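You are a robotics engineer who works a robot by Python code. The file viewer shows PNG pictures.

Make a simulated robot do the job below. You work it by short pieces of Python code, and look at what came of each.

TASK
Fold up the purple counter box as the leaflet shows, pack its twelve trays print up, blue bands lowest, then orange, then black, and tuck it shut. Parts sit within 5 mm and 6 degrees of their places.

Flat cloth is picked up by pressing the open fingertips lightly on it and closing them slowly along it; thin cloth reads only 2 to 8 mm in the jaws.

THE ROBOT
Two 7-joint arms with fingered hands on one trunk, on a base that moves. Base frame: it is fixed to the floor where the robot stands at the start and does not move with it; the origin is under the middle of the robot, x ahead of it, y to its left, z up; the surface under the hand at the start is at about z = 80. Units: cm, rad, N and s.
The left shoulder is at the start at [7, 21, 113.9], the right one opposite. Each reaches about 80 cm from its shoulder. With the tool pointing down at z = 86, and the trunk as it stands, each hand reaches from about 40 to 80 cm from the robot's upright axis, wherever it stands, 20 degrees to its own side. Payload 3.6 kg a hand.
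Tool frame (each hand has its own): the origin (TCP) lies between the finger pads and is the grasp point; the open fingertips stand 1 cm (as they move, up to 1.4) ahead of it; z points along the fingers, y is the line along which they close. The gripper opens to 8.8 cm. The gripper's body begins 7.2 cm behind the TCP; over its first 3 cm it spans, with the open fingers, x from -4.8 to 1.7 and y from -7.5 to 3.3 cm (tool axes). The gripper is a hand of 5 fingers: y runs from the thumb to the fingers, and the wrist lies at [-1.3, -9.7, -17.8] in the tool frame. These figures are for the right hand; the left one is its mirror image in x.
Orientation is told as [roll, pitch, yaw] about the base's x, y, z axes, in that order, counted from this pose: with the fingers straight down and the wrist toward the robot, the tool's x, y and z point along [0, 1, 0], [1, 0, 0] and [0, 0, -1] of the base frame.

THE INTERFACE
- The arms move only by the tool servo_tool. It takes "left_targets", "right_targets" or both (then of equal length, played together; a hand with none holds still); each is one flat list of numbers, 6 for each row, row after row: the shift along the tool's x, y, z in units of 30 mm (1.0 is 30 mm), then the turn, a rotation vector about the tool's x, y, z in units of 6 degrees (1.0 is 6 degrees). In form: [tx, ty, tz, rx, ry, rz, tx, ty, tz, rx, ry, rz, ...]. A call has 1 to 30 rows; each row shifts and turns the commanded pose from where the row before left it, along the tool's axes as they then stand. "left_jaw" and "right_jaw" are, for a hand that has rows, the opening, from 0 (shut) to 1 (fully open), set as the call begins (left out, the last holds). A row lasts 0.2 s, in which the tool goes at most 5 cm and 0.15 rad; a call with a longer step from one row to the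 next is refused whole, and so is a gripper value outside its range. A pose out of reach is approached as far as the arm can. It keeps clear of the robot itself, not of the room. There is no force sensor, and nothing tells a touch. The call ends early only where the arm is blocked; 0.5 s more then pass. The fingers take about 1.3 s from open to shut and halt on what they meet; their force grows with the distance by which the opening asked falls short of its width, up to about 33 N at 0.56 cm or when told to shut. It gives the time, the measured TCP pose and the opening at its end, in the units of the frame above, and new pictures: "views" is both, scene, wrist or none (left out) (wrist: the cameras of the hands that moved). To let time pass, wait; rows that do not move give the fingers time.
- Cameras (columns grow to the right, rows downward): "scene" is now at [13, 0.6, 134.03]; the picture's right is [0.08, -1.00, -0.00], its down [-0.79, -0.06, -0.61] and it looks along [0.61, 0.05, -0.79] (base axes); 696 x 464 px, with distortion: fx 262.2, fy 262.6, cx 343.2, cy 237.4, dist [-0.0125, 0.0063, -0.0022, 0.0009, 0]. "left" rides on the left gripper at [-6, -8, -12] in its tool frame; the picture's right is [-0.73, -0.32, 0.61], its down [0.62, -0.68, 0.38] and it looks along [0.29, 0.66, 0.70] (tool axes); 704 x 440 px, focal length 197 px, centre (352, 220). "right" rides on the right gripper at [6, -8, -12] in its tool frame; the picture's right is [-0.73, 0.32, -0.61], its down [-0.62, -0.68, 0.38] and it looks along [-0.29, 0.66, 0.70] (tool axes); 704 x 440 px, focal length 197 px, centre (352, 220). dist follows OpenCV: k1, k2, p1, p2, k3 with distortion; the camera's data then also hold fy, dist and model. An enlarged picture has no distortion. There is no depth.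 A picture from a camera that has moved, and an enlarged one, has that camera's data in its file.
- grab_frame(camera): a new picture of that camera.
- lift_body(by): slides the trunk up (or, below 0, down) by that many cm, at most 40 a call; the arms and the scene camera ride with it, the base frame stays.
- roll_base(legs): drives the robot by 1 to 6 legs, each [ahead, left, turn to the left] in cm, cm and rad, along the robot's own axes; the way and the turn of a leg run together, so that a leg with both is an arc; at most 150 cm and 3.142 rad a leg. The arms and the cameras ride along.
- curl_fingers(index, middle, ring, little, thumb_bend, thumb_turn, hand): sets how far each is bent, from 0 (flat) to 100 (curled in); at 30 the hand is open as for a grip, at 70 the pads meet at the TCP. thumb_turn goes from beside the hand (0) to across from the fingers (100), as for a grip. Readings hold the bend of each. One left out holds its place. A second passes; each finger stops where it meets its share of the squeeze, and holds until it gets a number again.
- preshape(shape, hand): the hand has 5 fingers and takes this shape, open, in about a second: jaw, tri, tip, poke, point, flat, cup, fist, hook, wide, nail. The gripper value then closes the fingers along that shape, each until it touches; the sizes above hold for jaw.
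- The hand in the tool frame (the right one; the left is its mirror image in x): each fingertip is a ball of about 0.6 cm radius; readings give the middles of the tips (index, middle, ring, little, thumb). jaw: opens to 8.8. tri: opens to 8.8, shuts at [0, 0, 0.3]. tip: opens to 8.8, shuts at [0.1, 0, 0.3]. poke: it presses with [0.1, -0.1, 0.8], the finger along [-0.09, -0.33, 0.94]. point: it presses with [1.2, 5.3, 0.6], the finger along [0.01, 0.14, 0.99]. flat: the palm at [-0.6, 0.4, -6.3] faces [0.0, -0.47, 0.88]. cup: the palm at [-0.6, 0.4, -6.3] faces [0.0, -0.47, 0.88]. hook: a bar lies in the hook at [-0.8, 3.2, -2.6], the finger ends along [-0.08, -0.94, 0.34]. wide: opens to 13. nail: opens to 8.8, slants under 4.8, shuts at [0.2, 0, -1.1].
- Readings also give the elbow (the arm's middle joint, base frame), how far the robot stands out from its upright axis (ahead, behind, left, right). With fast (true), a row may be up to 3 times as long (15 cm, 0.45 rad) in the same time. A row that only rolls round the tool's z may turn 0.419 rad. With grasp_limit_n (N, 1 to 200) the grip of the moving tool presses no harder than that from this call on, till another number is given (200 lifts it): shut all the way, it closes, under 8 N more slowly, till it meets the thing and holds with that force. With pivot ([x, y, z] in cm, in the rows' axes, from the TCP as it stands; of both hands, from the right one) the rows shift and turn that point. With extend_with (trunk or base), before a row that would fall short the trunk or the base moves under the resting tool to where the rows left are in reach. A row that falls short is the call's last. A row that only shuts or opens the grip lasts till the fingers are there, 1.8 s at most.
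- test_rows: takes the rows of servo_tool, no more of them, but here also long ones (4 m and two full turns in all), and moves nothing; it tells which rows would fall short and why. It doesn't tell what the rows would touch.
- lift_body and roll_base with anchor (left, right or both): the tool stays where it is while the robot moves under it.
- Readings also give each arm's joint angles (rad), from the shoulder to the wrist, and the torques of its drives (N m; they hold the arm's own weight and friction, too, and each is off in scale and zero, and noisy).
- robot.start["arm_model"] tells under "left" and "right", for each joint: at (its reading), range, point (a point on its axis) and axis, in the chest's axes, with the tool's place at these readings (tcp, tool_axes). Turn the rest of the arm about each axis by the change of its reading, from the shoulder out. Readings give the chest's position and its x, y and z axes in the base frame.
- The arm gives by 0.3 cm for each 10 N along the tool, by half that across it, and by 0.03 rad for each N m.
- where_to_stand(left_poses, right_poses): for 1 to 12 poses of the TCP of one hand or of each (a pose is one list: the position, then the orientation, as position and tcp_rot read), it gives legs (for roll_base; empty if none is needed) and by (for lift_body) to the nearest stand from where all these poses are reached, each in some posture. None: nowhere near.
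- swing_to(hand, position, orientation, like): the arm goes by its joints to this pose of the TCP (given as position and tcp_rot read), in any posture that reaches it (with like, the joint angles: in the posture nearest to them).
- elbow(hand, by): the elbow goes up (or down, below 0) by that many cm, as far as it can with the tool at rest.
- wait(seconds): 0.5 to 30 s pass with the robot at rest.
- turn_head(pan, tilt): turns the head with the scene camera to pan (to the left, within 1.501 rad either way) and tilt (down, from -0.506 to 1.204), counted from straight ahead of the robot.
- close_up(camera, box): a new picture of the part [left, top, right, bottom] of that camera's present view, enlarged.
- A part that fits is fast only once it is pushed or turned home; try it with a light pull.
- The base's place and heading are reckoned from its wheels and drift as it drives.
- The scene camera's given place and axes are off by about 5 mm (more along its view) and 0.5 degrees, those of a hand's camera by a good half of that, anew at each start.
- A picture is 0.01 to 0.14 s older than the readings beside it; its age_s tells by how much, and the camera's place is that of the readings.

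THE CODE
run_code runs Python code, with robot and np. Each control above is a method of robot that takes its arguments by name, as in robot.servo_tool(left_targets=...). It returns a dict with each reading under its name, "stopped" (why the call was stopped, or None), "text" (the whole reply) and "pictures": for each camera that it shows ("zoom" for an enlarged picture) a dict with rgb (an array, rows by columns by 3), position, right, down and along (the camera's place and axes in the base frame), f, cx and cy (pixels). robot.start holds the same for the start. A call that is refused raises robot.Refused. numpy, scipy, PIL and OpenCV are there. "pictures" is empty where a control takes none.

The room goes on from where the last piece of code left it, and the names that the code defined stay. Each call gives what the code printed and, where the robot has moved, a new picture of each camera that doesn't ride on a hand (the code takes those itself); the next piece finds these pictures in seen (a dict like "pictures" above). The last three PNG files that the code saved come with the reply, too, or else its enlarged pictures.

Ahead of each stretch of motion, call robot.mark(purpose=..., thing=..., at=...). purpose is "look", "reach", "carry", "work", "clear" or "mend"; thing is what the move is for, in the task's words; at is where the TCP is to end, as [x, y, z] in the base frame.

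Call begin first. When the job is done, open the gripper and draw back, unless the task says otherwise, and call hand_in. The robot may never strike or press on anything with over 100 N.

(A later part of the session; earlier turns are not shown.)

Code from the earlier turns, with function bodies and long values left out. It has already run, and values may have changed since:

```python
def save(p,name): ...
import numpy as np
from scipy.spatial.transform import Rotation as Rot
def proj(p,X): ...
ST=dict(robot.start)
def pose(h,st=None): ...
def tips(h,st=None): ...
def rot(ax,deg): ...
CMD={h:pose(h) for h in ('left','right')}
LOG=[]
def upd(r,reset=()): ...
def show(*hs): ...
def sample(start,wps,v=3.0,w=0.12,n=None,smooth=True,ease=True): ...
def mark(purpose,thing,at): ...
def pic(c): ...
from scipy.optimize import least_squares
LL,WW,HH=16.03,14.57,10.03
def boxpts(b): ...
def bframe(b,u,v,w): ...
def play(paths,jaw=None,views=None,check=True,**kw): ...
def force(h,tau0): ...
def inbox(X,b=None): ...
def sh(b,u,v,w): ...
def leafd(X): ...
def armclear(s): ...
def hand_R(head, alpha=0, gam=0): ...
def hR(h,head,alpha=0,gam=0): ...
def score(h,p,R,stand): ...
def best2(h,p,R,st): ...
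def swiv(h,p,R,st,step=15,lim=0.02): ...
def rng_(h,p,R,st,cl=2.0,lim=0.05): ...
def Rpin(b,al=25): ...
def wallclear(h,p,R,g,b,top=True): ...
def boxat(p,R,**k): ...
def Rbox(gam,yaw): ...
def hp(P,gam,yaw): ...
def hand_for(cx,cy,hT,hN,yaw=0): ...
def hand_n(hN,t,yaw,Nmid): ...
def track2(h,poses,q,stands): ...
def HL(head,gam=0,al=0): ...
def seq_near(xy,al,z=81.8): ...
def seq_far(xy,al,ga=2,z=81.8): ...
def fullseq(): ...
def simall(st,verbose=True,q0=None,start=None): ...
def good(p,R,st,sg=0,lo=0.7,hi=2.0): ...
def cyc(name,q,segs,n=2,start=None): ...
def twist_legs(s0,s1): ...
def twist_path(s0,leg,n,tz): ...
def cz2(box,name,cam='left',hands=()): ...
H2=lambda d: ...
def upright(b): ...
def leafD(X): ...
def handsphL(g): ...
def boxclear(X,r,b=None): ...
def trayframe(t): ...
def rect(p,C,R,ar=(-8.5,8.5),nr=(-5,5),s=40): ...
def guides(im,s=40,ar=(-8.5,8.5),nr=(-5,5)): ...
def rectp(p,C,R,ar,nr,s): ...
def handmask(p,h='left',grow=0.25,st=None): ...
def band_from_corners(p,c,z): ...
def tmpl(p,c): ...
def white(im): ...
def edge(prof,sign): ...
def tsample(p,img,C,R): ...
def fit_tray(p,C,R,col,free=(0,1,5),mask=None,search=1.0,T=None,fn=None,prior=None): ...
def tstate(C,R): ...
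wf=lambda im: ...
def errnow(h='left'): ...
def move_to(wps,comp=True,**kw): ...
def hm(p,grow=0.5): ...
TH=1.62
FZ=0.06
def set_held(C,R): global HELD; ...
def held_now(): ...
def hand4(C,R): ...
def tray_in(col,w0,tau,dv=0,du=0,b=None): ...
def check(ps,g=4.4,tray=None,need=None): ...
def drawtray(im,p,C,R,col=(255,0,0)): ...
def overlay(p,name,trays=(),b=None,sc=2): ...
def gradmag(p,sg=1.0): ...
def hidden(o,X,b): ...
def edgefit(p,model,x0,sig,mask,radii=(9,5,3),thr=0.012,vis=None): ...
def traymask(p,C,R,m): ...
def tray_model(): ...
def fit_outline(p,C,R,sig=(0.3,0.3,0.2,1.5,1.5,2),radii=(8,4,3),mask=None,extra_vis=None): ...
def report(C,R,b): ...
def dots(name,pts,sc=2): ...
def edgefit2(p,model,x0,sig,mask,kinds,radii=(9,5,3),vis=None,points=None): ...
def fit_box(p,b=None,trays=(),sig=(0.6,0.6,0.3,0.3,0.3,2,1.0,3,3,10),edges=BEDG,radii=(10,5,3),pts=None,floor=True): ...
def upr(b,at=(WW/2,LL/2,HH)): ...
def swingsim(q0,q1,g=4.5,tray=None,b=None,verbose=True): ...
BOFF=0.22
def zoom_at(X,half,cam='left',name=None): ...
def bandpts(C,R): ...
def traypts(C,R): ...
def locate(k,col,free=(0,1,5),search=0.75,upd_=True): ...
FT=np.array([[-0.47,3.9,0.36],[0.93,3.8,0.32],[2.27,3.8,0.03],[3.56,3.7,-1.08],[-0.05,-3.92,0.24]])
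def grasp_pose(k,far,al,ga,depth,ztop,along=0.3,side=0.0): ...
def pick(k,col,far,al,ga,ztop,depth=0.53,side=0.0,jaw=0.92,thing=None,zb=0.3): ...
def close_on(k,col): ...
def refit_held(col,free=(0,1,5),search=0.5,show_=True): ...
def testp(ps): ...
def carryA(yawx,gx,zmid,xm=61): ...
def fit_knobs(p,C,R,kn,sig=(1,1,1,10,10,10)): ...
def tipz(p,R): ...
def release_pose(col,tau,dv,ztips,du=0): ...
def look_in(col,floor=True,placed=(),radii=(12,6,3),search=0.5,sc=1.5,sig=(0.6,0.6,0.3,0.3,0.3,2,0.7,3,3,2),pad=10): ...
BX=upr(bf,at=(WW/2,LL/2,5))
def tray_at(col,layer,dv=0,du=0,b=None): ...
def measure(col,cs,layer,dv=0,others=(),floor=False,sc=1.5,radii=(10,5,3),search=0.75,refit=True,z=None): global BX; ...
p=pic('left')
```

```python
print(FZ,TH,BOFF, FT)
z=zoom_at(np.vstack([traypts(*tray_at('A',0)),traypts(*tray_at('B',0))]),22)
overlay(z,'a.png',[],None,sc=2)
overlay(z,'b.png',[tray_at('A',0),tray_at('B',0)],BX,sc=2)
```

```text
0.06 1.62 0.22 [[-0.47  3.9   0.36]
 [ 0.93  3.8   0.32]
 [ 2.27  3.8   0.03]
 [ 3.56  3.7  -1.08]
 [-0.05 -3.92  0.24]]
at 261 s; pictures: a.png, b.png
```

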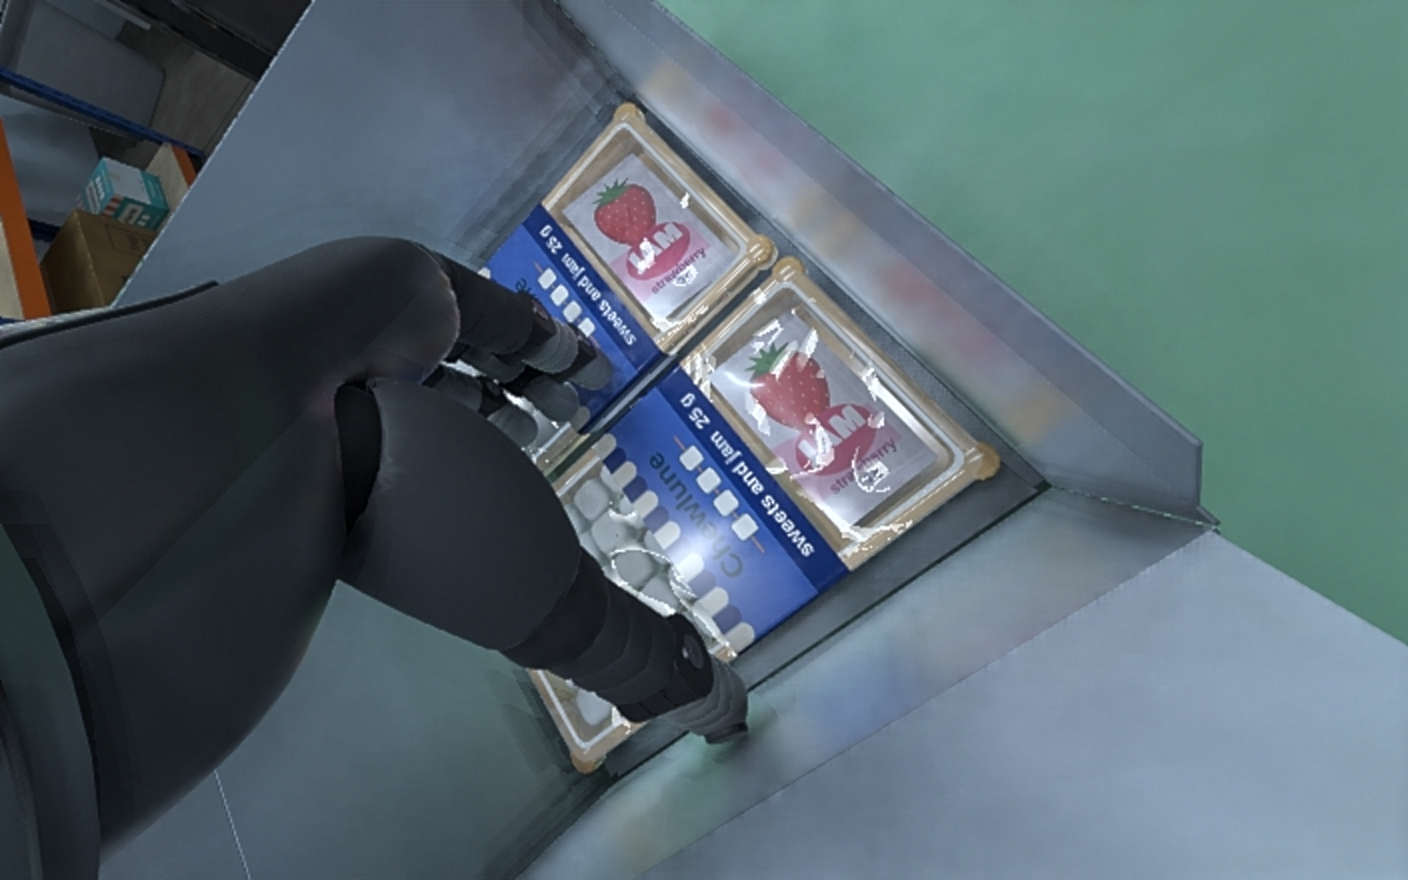

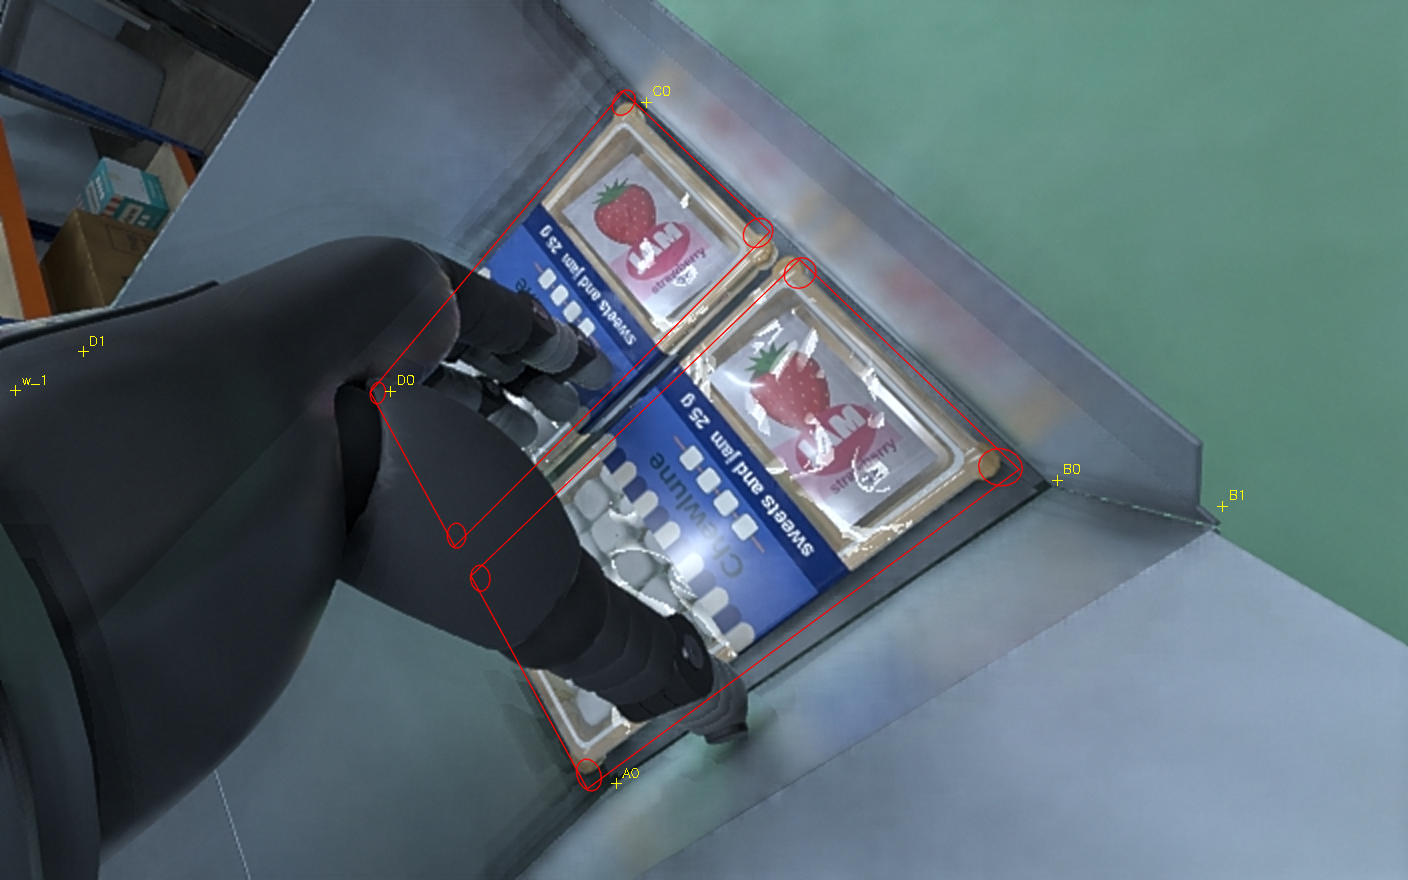

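```python
zA=z
za=zoom_at([boxpts(BX)['B0'],sh(BX,14,4,1.5),boxpts(BX)['B1']],25); overlay(za,'a.png',sc=2)
zb=zoom_at([boxpts(BX)['C0'],sh(BX,14,8,1.5)],25); overlay(zb,'b.png',sc=2)
zc=zoom_at([boxpts(BX)['A0'],sh(BX,4,1,1.5)],25); overlay(zc,'c.png',sc=2)
print(za['rgb'].shape,zb['rgb'].shape,zc['rgb'].shape)
```

```text
(440, 704, 3) (440, 704, 3) (440, 704, 3)
at 261 s; pictures: a.png, b.png, c.png
```

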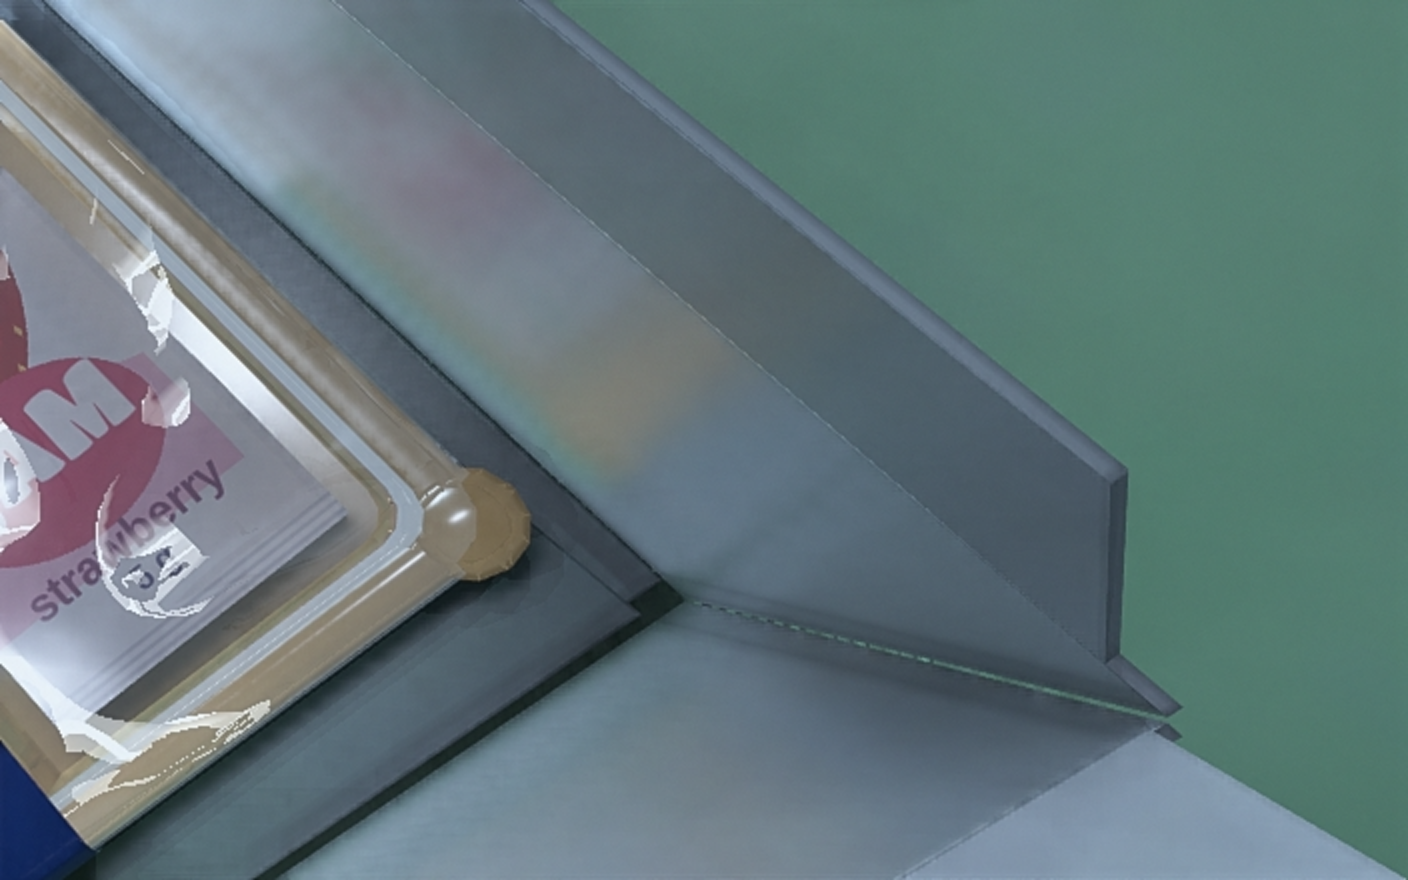

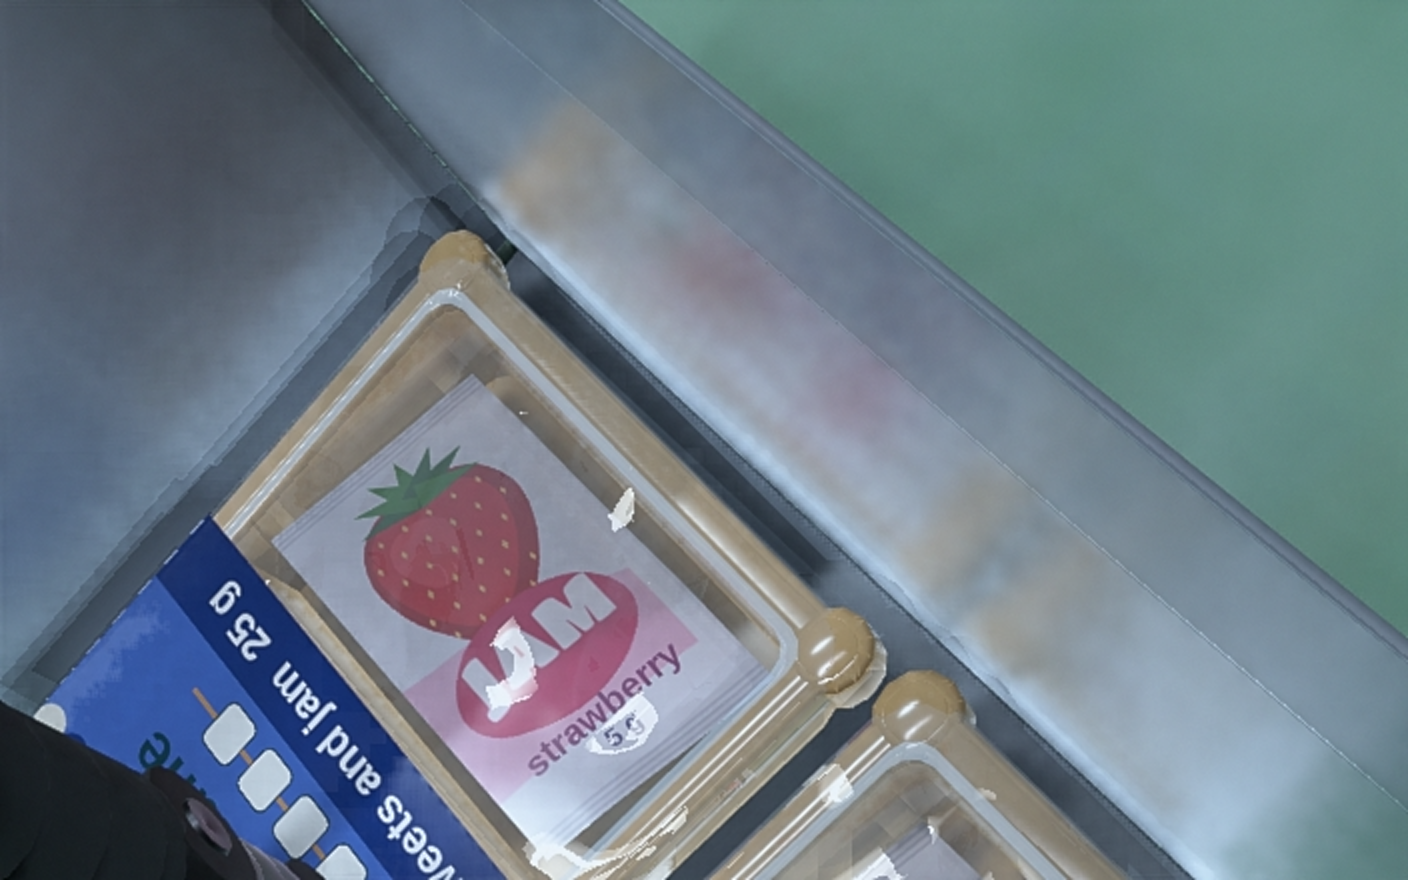

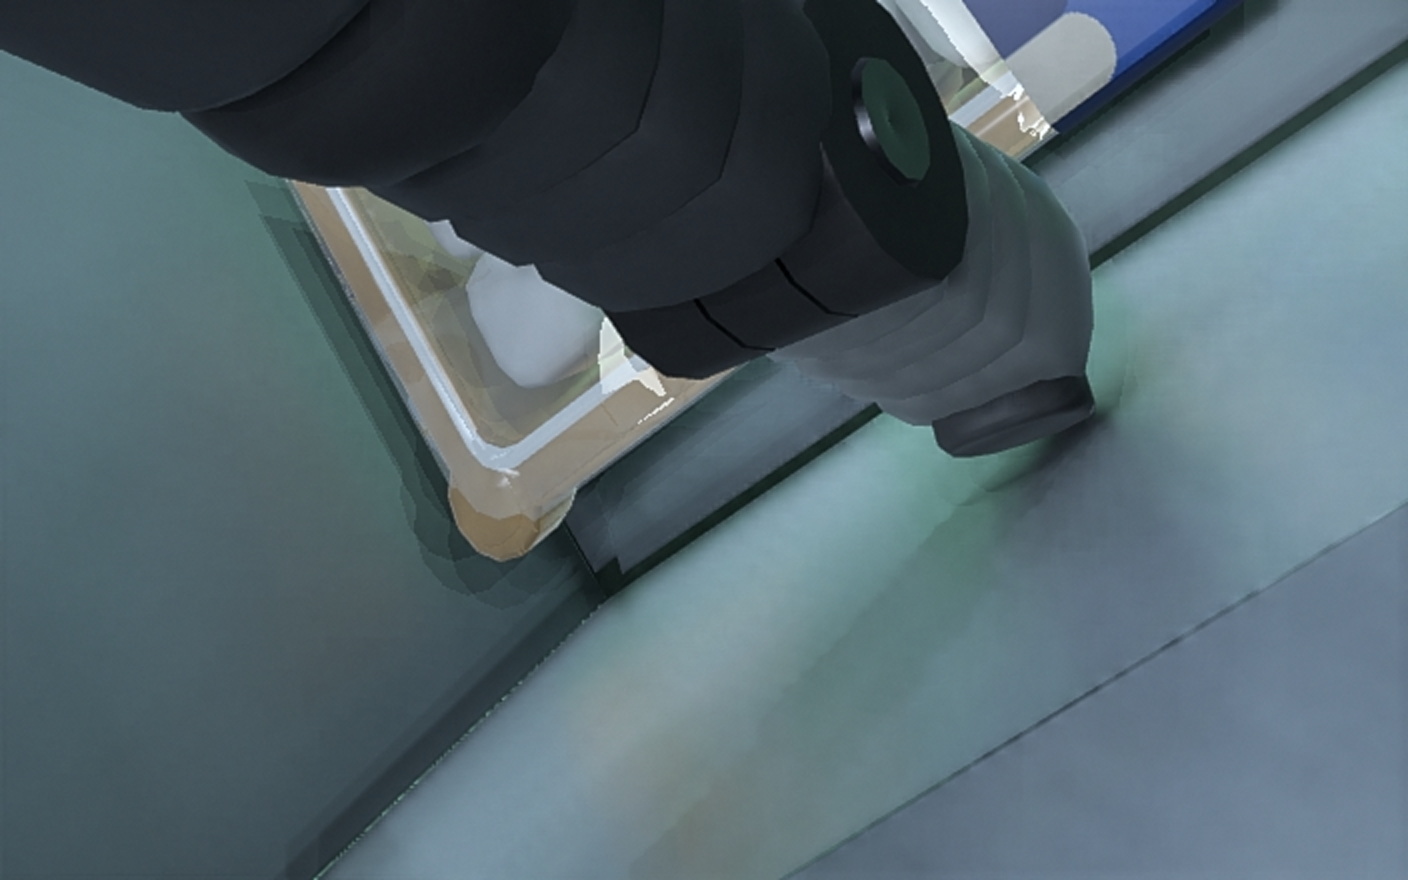

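```python
def H2_(x,y): return np.array([(x+.5)/2-.5,(y+.5)/2-.5])
def joint(cor,kn,b=None,wk=1.52):
    b=b or BX; c0=bframe(b,WW/2,LL/2,HH/2); names=sorted({k[0] for k in kn})
    def mk(x):
        Q=Rot.from_rotvec(np.radians(x[3:6])).as_matrix(); return dict(b,p=c0+x[:3]+Q@(b['p']-c0),R=Q@b['R'],phi=b['phi']+x[6])
    def res(x):
        bb=mk(x); out=[x[:8]/np.array([1,1,1,1,1,3,0.5,0.15])]
        for p,(u,v,w),uv in cor: out.append((proj(p,sh(bb,u,v,w))[0]-uv)/1.5)
        for nm,p,(a,n),uv in kn:
            i=8+3*names.index(nm); cu,cv_,ya=x[i:i+3]; c=sh(bb,cu,cv_,wk+x[7]); R=bb['R']@rot([0,0,1],ya)
            out.append((proj(p,c+R@[a*6.63,n*3.18,0])[0]-uv)/2.0)
        for j in range(len(names)): out.append([(x[10+3*j]-1)/3])
        return np.concatenate(out)
    x0=np.r_[np.zeros(8),np.concatenate([[7.3,4.2 if n[0]=='A' else 11.9,1] for n in names])]
    s=least_squares(res,x0); print(s.x[:8].round(2),{n:s.x[8+3*i:11+3*i].round(2) for i,n in enumerate(names)}); print(s.fun[8:].round(1)); return mk(s.x)
t=0.03
cor=[(za,(WW-t,t,0.0),H2_(683,599)),(za,(WW-t,t,HH),H2_(1160,722)),(zc,(t,t,0),H2_(610,597)),(zb,(WW-t,LL-t,0),H2_(519,252)),(zA,(WW-t,LL-t,HH),H2_(532,-20))][:4]
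kn=[('A',za,(1,-1),H2_(472,524)),('A',zb,(1,1),H2_(924,716)),('A',zc,(-1,-1),H2_(512,503)),('B',zb,(1,-1),H2_(838,657)),('B',zb,(1,1),H2_(463,270))]
bj=joint(cor,kn)
print(bj['p'],bj['phi'])
```

```text
[ 0.12 -0.08 -0.16 -0.22  0.32 -0.33  0.18 -0.21] {'A': array([7.25, 4.43, 1.43]), 'B': array([ 7.2 , 12.02,  0.31])}
[-0.3  1.6 -0.  -0.2  1.1 -0.5 -0.8 -0.9  0.4 -1.   0.4  0.6 -1.   0.5 -0.5 -0.6  0.8  0.7  0.1 -0.2]
[68.37  8.5  80.31] 91.78785497312653
at 261 s; pictures: none, as the robot has not moved
```

```python
BX=upr(bj); BX['l']=-41
p,R=pose('left'); print(inbox(tips('left')).round(2))
g=0.38; off=np.array([[-0.5,0.6+g*4.35,0.75],[0.9,0.6+g*4.35,0.75],[0,-0.7-g*4.3,0.6]])
mid=off[:2].mean(0)
X=sh(BX,7.2,6.5,0); X[2]=82.28+0.35
P=X-R@mid; print(P,inbox(P+off@R.T).round(2))
ps=sample(CMD['left'],[(P,R)],n=4)
o=check(ps+[(P+[0.45,0,-0.5],R)],g*8.8)
```

```text
[[7.88 9.22 2.19]
 [6.43 9.19 2.15]
 [5.02 9.34 2.48]
 [3.94 9.07 3.8 ]
 [7.22 0.98 5.22]]
[64.08 15.88 84.11] [[7.7  6.47 2.29]
 [6.3  6.53 2.32]
 [7.08 2.25 4.04]]
rows 5 {'T': (2.9, 'palm', 4), 'Kw': (0.4, 'th', 4), 'w': (2.8, 'palm', 4), 'l': (1.8, 'thP+', 4)} arm: m 0.46 clr 18.5 err 0.0 [ 1.11  1.75 -2.08  1.35 -1.01  0.95  0.24] [ 49.  20. 126.]
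at 261 s; pictures: none, as the robot has not moved
```

```python
mark('reach','blue tray in the back column',P)
e,E=errnow()
r=play({'left':sample(CMD['left'],[(P-e,E.T@R)],n=4)},jaw={'left':g})
show('left'); print(tips('left').round(2), inbox(tips('left')).round(2))
tau0=np.array(ST['left_joint torques'])
z=zoom_at(np.vstack([traypts(*tray_at('A',0)),traypts(*tray_at('B',0))]),22); overlay(z,'a.png',[tray_at('A',0,0.4)],None,sc=2)
```

```text
left p [64.06 15.96 84.17] z [ 0.35 -0.05 -0.94] y [-0.94  0.06 -0.35] err [-0.07 -0.06  0.04] 0.2deg gap 3.16 q [ 1.1   1.78 -2.06  1.39 -1.03  0.95  0.26]
[[62.27 16.55 83.06]
 [62.02 15.15 83.03]
 [61.74 13.79 83.4 ]
 [61.17 12.64 84.32]
 [66.34 15.77 84.67]] [[7.76 6.48 2.74]
 [6.34 6.67 2.71]
 [4.98 6.9  3.08]
 [3.81 7.42 4.  ]
 [7.13 2.38 4.35]]
at 263 s; pictures: scene, a.png
```

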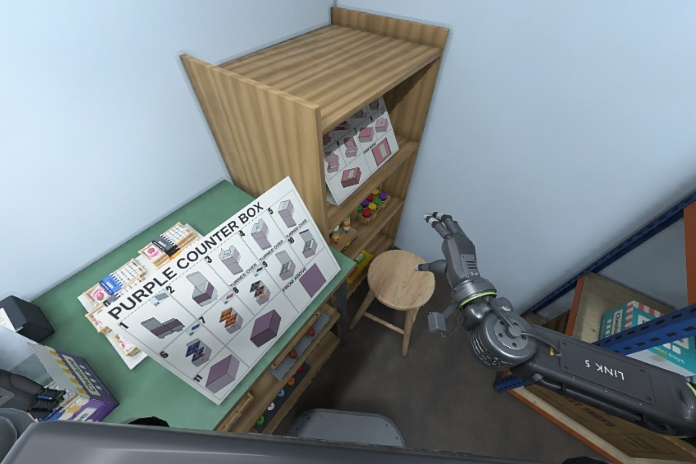

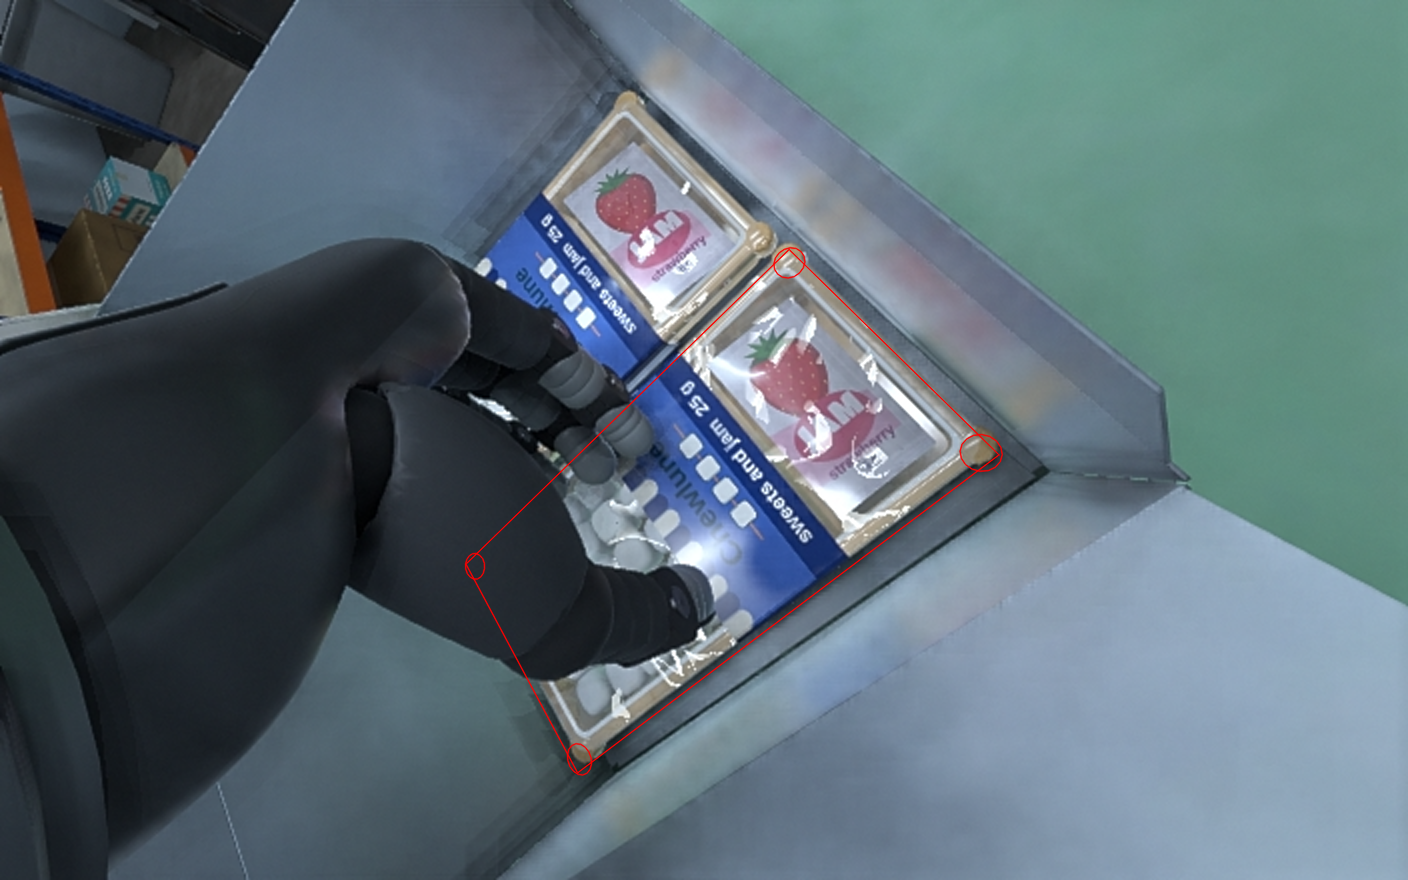

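```python
p0=CMD['left'][0].copy(); R0=CMD['left'][1]
mark('work','blue tray in the back column',p0+[0.4,0,-0.88])
r=play({'left':[(p0+[0,0,-0.5],R0),(p0+[0,0,-0.86],R0)]})
show('left'); print(tips('left').round(2)); print(force('left',tau0).round(1))
z=zoom_at(np.vstack([traypts(*tray_at('A',0)),traypts(*tray_at('B',0))]),22); overlay(z,'a.png',[tray_at('A',0,0.4)],None,sc=2)
```

```text
left p [64.09 15.93 83.42] z [ 0.34 -0.04 -0.94] y [-0.94  0.06 -0.34] err [-0.04 -0.09  0.15] 0.1deg gap 3.17 q [ 1.1   1.75 -2.08  1.36 -1.    0.93  0.24]
[[62.31 16.57 82.46]
 [62.05 15.12 82.29]
 [61.77 13.76 82.65]
 [61.2  12.61 83.57]
 [66.37 15.74 83.91]]
[ 1.2  0.7 -4. ]
at 264 s; pictures: scene, a.png
```

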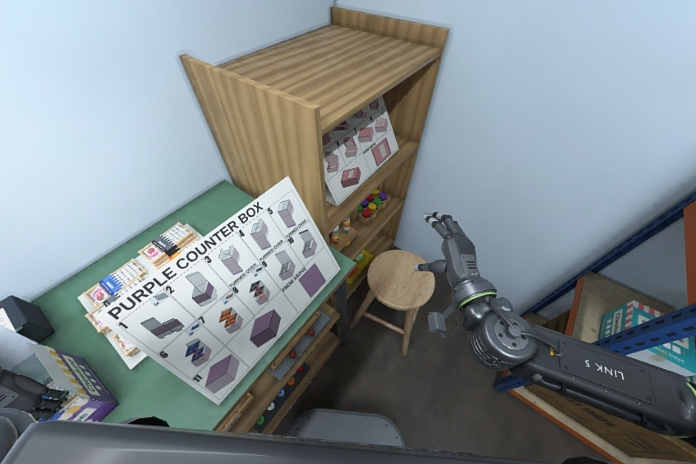

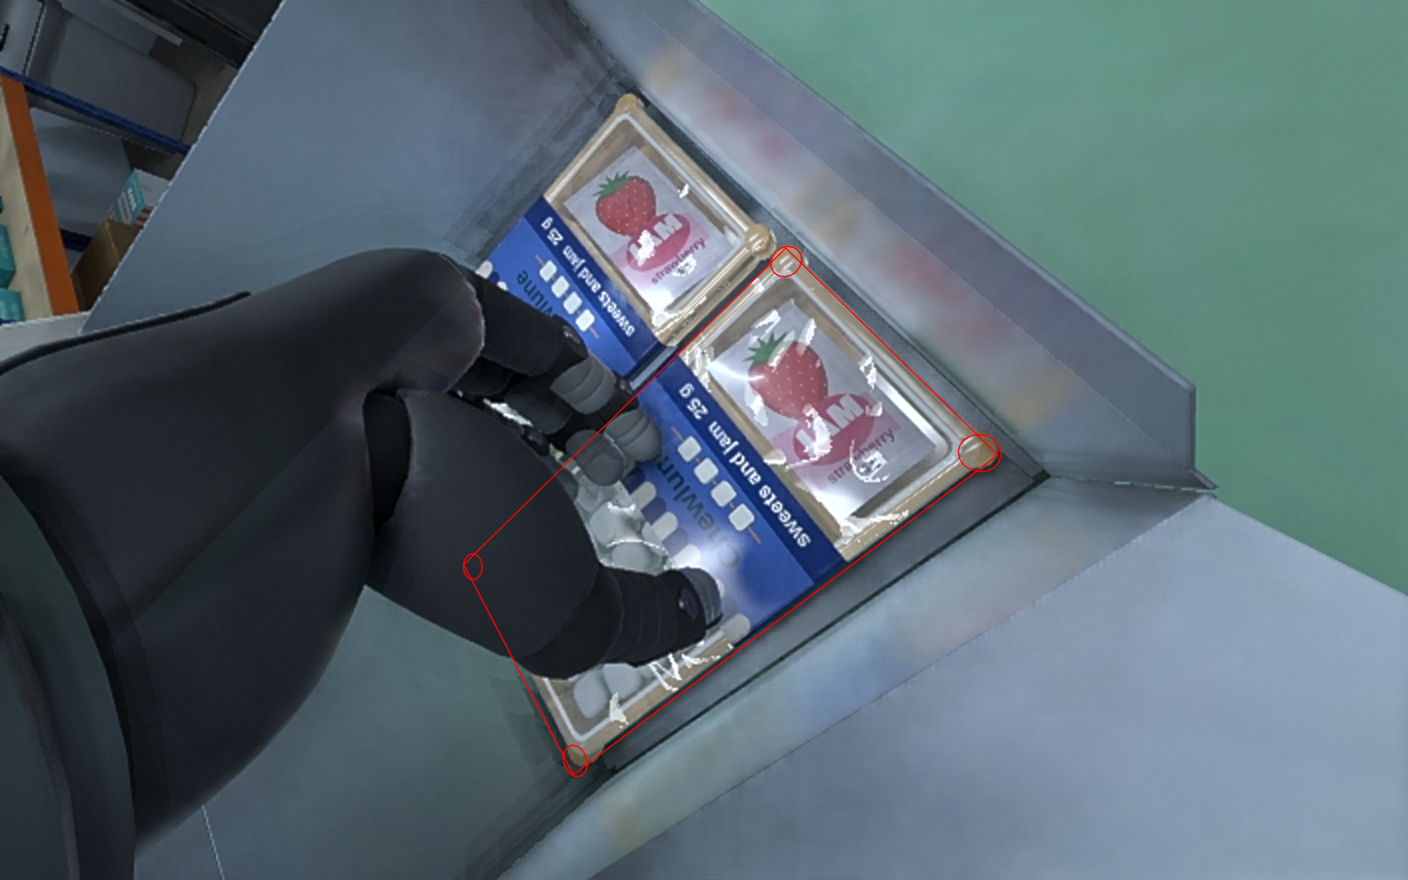

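```python
p1=CMD['left'][0].copy(); d=-BX['R'][:,1]
r=play({'left':[(p1+0.2*d+[0,0,0.03],R0),(p1+0.42*d+[0,0,0.05],R0)]})
show('left'); print(tips('left').round(2)); print(force('left',tau0).round(1))
z=zoom_at(np.vstack([traypts(*tray_at('A',0)),traypts(*tray_at('B',0))]),22); overlay(z,'a.png',[tray_at('A',0,0.4)],BX,sc=2)
```

```text
left p [64.4  15.98 83.41] z [ 0.34 -0.04 -0.94] y [-0.94  0.06 -0.34] err [-0.15 -0.02  0.09] 0.1deg gap 3.28 q [ 1.1   1.75 -2.08  1.35 -0.99  0.94  0.23]
[[62.35 16.68 82.39]
 [62.36 15.17 82.28]
 [62.08 13.81 82.65]
 [61.52 12.66 83.57]
 [66.68 15.79 83.9 ]]
[ 1.3 -0.6 -3.9]
at 264 s; pictures: scene, a.png
```

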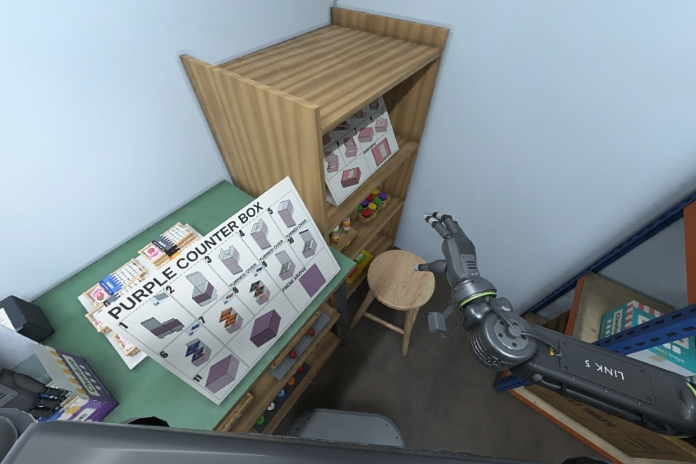

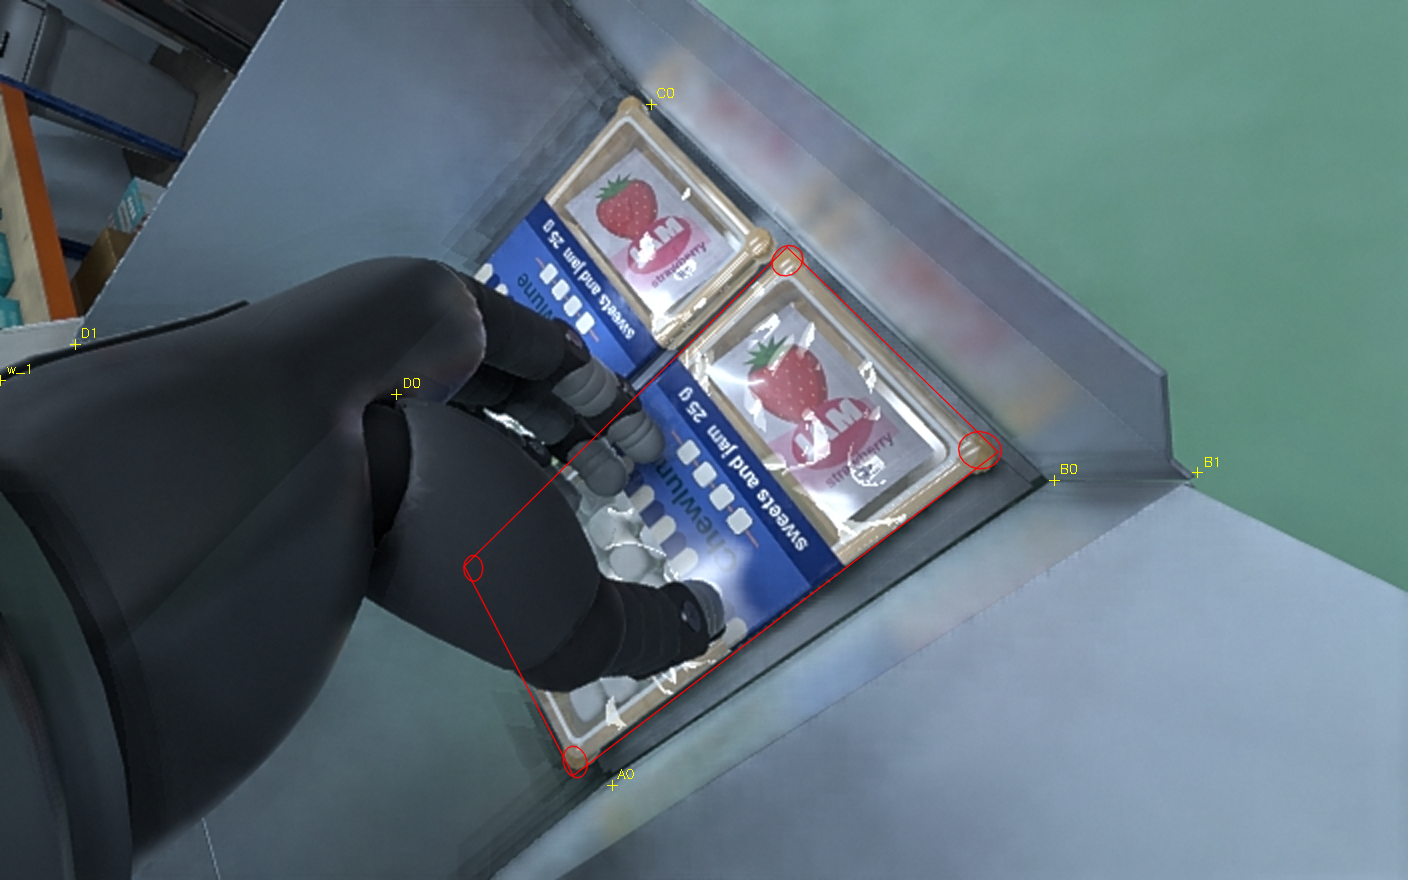

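```python
p2=CMD['left'][0].copy()
r=play({'left':[(p2+[0,0,-0.06],R0),(p2+[0,0,-0.12],R0)]},jaw={'left':0.27})
show('left'); print(tips('left').round(2)); print(force('left',tau0).round(1))
z=zoom_at(np.vstack([traypts(*tray_at('A',0)),traypts(*tray_at('B',0))]),22); overlay(z,'a.png',[tray_at('A',0,0.4)],BX,sc=2)
```

```text
left p [64.52 16.08 83.12] z [ 0.34 -0.04 -0.94] y [-0.94  0.06 -0.34] err [-0.03  0.08 -0.08] 0.2deg gap 2.19 q [ 1.1   1.74 -2.09  1.34 -0.98  0.94  0.22]
[[63.19 16.67 82.32]
 [62.94 15.29 82.09]
 [62.65 13.95 82.58]
 [62.04 12.68 83.52]
 [66.33 15.93 83.42]]
[-0.3 -0.3 -4.4]
at 266 s; pictures: scene, a.png
```

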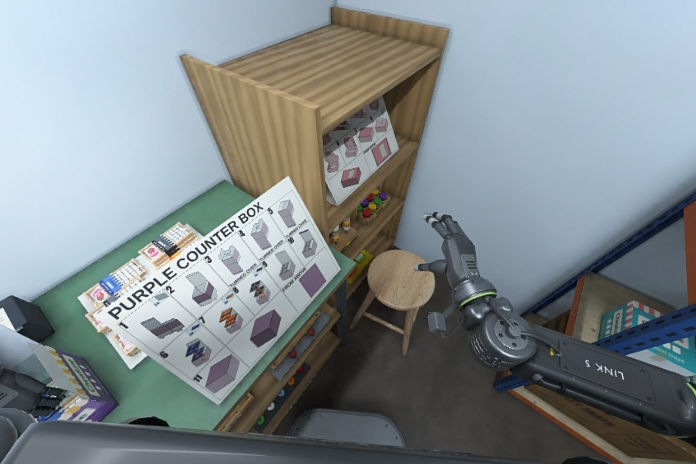

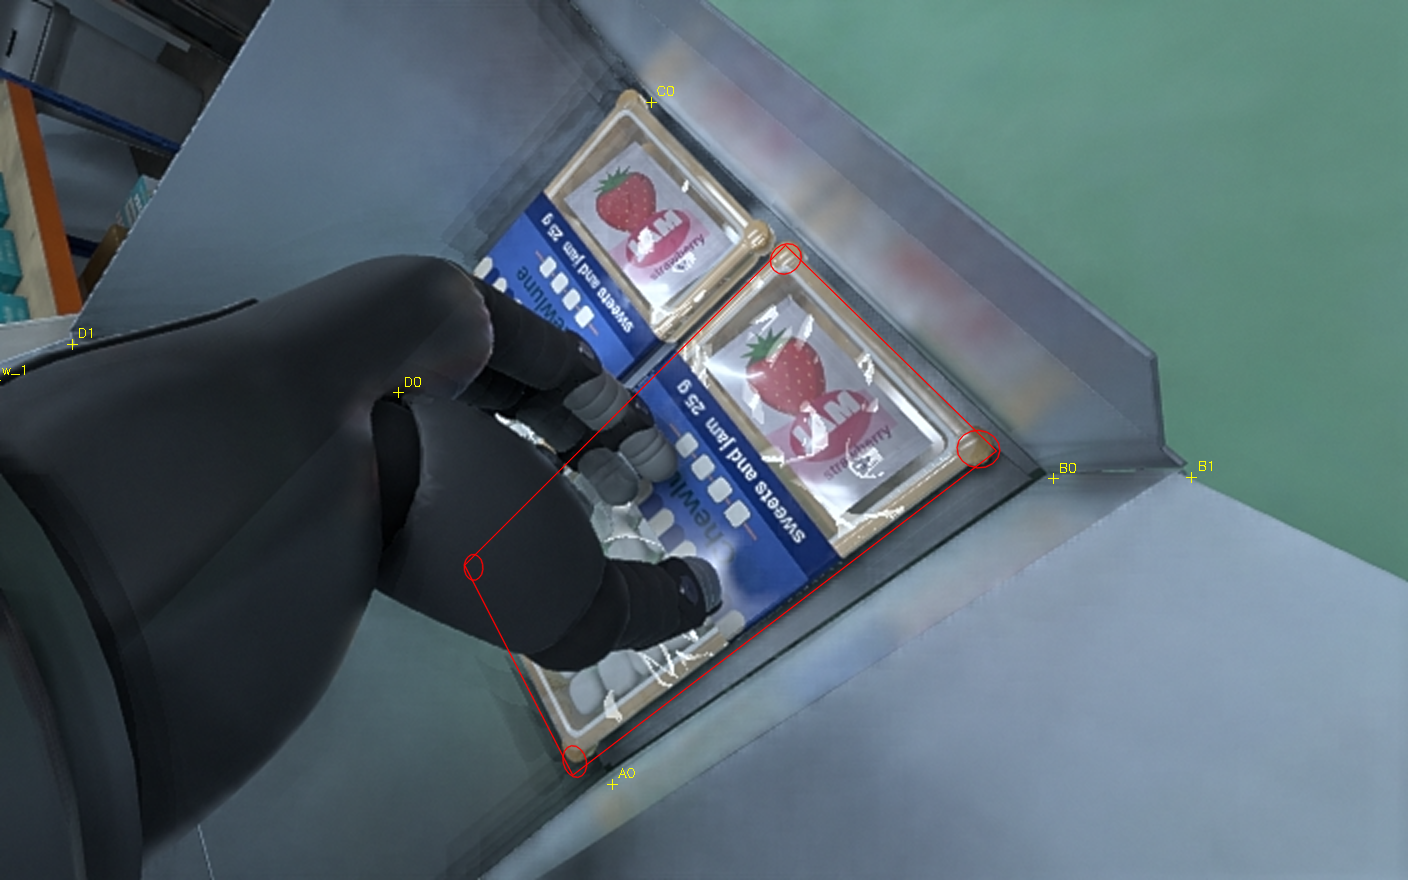

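```python
print(np.array(ST['left_fingertips']).round(2)); print({k:v for k,v in ST.items() if 'left' in k and 'joint' not in k})
z=zoom_at(tips('left')[:2],28); overlay(z,'a.png',sc=2)
for c,p_,st in LOG[-12:]:
    print(c,np.array(st['left_fingertips'])[:3].round(2).tolist())
```

```text
[[-0.5   1.56  0.27]
 [ 0.89  1.78  0.46]
 [ 2.25  1.8  -0.04]
 [ 3.58  1.97 -1.07]
 [ 0.02 -1.81  0.34]]
{'left_position': [64.52, 16.08, 83.12], 'left_tcp_rot': [0.02, 0.35, 3.073], 'left_finger_gap': 2.19, 'left_shape': 'jaw', 'left_bend': [61.0, 59.0, 59.0, 59.0, 60.0, 100.0], 'left_fingertips': [[-0.5, 1.56, 0.27], [0.89, 1.78, 0.46], [2.25, 1.8, -0.04], [3.58, 1.97, -1.07], [0.02, -1.81, 0.34]], 'left_elbow': [48.86, 19.71, 125.64], 'trunk travel left (down, up)': [-79.5, 14.5]}
scene [[-0.52, 5.04, 0.19], [0.88, 4.99, 0.39], [2.24, 5.05, 0.04]]
right [[-0.57, 1.96, 0.32], [0.98, 2.56, 0.3], [2.34, 2.21, -0.03]]
right [[-0.56, 2.49, 0.29], [0.87, 2.14, 0.33], [2.34, 2.21, -0.03]]
scene [[-0.56, 2.49, 0.29], [0.87, 2.14, 0.33], [2.34, 2.21, -0.03]]
left [[-0.5, 2.07, 0.34], [0.87, 2.14, 0.33], [2.34, 2.21, -0.03]]
left [[-0.58, 0.47, 0.29], [0.86, 0.26, 0.21], [2.33, 0.05, -0.1]]
scene [[-0.29, 0.51, 0.35], [0.98, 0.06, 0.34], [2.3, -0.35, -0.2]]
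left [[-0.5, 2.62, 0.32], [0.84, 2.66, 0.32], [2.28, 2.57, 0.02]]
scene [[-0.51, 4.47, 0.27], [0.92, 4.53, 0.27], [2.26, 4.56, -0.01]]
left [[-0.51, 4.47, 0.27], [0.92, 4.53, 0.27], [2.26, 4.56, -0.01]]
left [[-0.46, 4.19, 0.45], [0.97, 4.24, 0.31], [2.31, 4.46, 0.03]]
left [[-0.54, 4.46, 0.23], [0.9, 4.4, 0.33], [2.33, 4.39, 0.02]]
at 266 s; pictures: a.png
```

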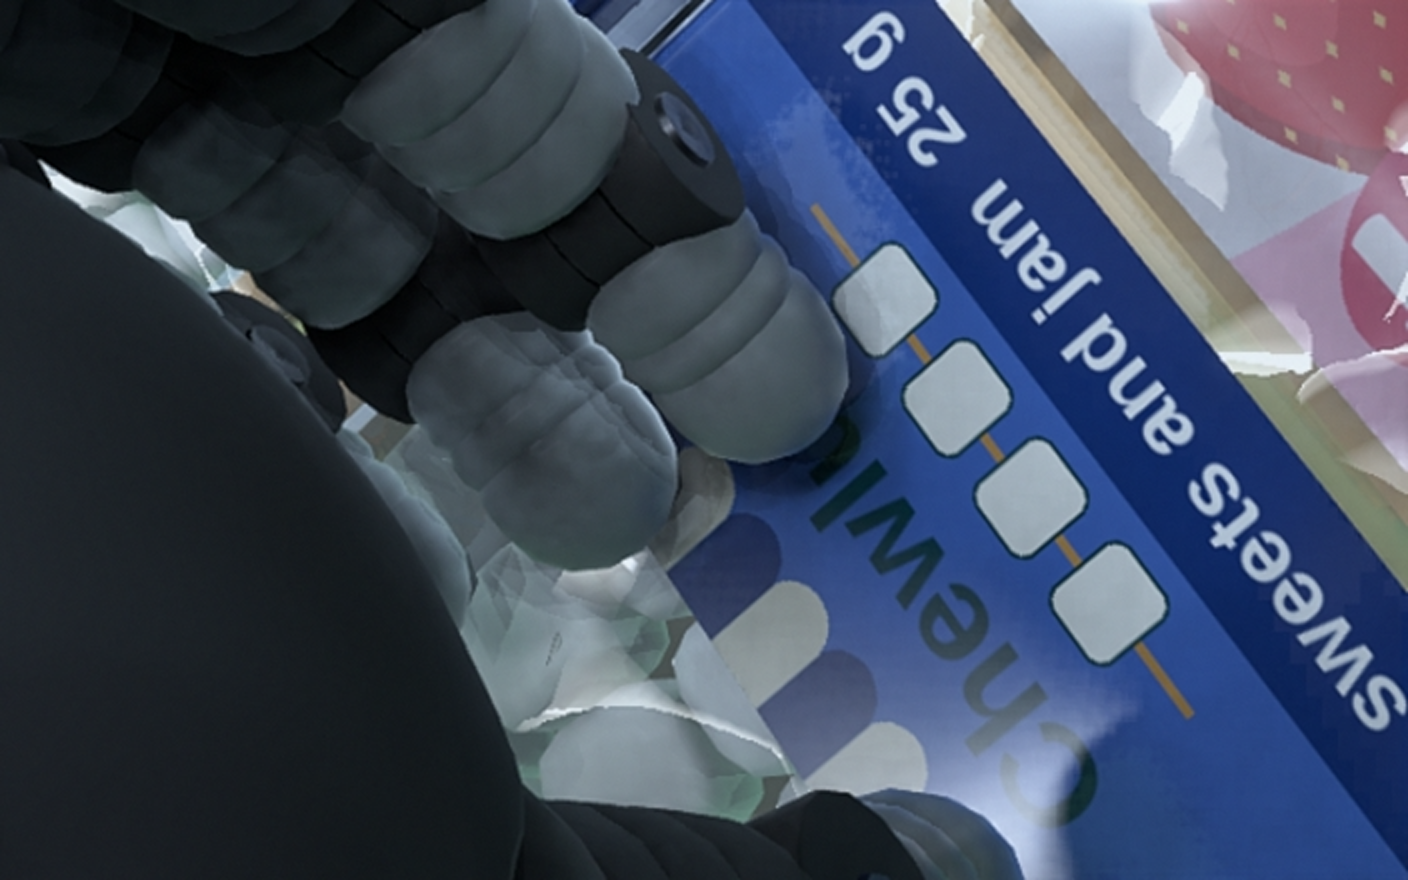

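```python
p3=CMD['left'][0].copy(); _,R=pose('left')
g=0.62; mid=np.array([0.2,0.6+g*4.35,0.33])
X=sh(BX,7.25,8.3,0); X[2]=82.12
P=X-R@mid; print(P,inbox(P+R@[0,-0.7-g*4.3,0.3]).round(2))
o=check([(P+[0,0,0.7],R),(P,R),(P+[0.5,0,0],R)],g*8.8)
mark('mend','blue tray in the back column',P)
play({'left':[(p3+[-0.3,0,0.9],R0)]})
e,E=errnow()
play({'left':[(P+[0.3,0,0.8],R0),(P+[0,0,0.7],R0),(P+[0,0,0.45],R0),(P,R0)]},jaw={'left':g})
show('left'); print(tips('left').round(2),inbox(tips('left'))[:3].round(2)); print(np.array(ST['left_fingertips'])[:3])
z=zoom_at(np.vstack([traypts(*tray_at('A',0)),traypts(*tray_at('B',0))]),22); overlay(z,'a.png',[tray_at('A',0,0.4)],BX,sc=2)
z2=zoom_at(tips('left')[:2],28); overlay(z2,'b.png',sc=1)
```

```text
[63.41 15.86 83.56] [7.01 2.05 4.11]
rows 3 {'T': (2.8, 'palm', 1), 'Kw': (-0.6, 'th+', 2), 'w': (2.7, 'palm', 2), 'l': (1.4, 'thP+', 2)} arm: m 0.47 clr 18.2 err 0.0 [ 1.1   1.75 -2.07  1.38 -1.02  0.94  0.26] [ 49.  20. 126.]
left p [63.4  15.67 83.58] z [ 0.34 -0.04 -0.94] y [-0.94  0.06 -0.34] err [-0.01 -0.19  0.02] 0.1deg gap 5.44 q [ 1.08  1.78 -2.06  1.41 -1.03  0.93  0.27]
[[60.59 16.35 82.07]
 [60.4  14.92 82.23]
 [60.08 13.54 82.49]
 [59.48 12.36 83.4 ]
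 [66.72 15.37 84.45]] [[7.49 8.14 1.75]
 [6.05 8.28 1.91]
 [4.66 8.54 2.17]]
[[-0.5   3.19  0.43]
 [ 0.95  3.23  0.28]
 [ 2.35  3.35 -0.01]]
at 268 s; pictures: scene, a.png, b.png
```

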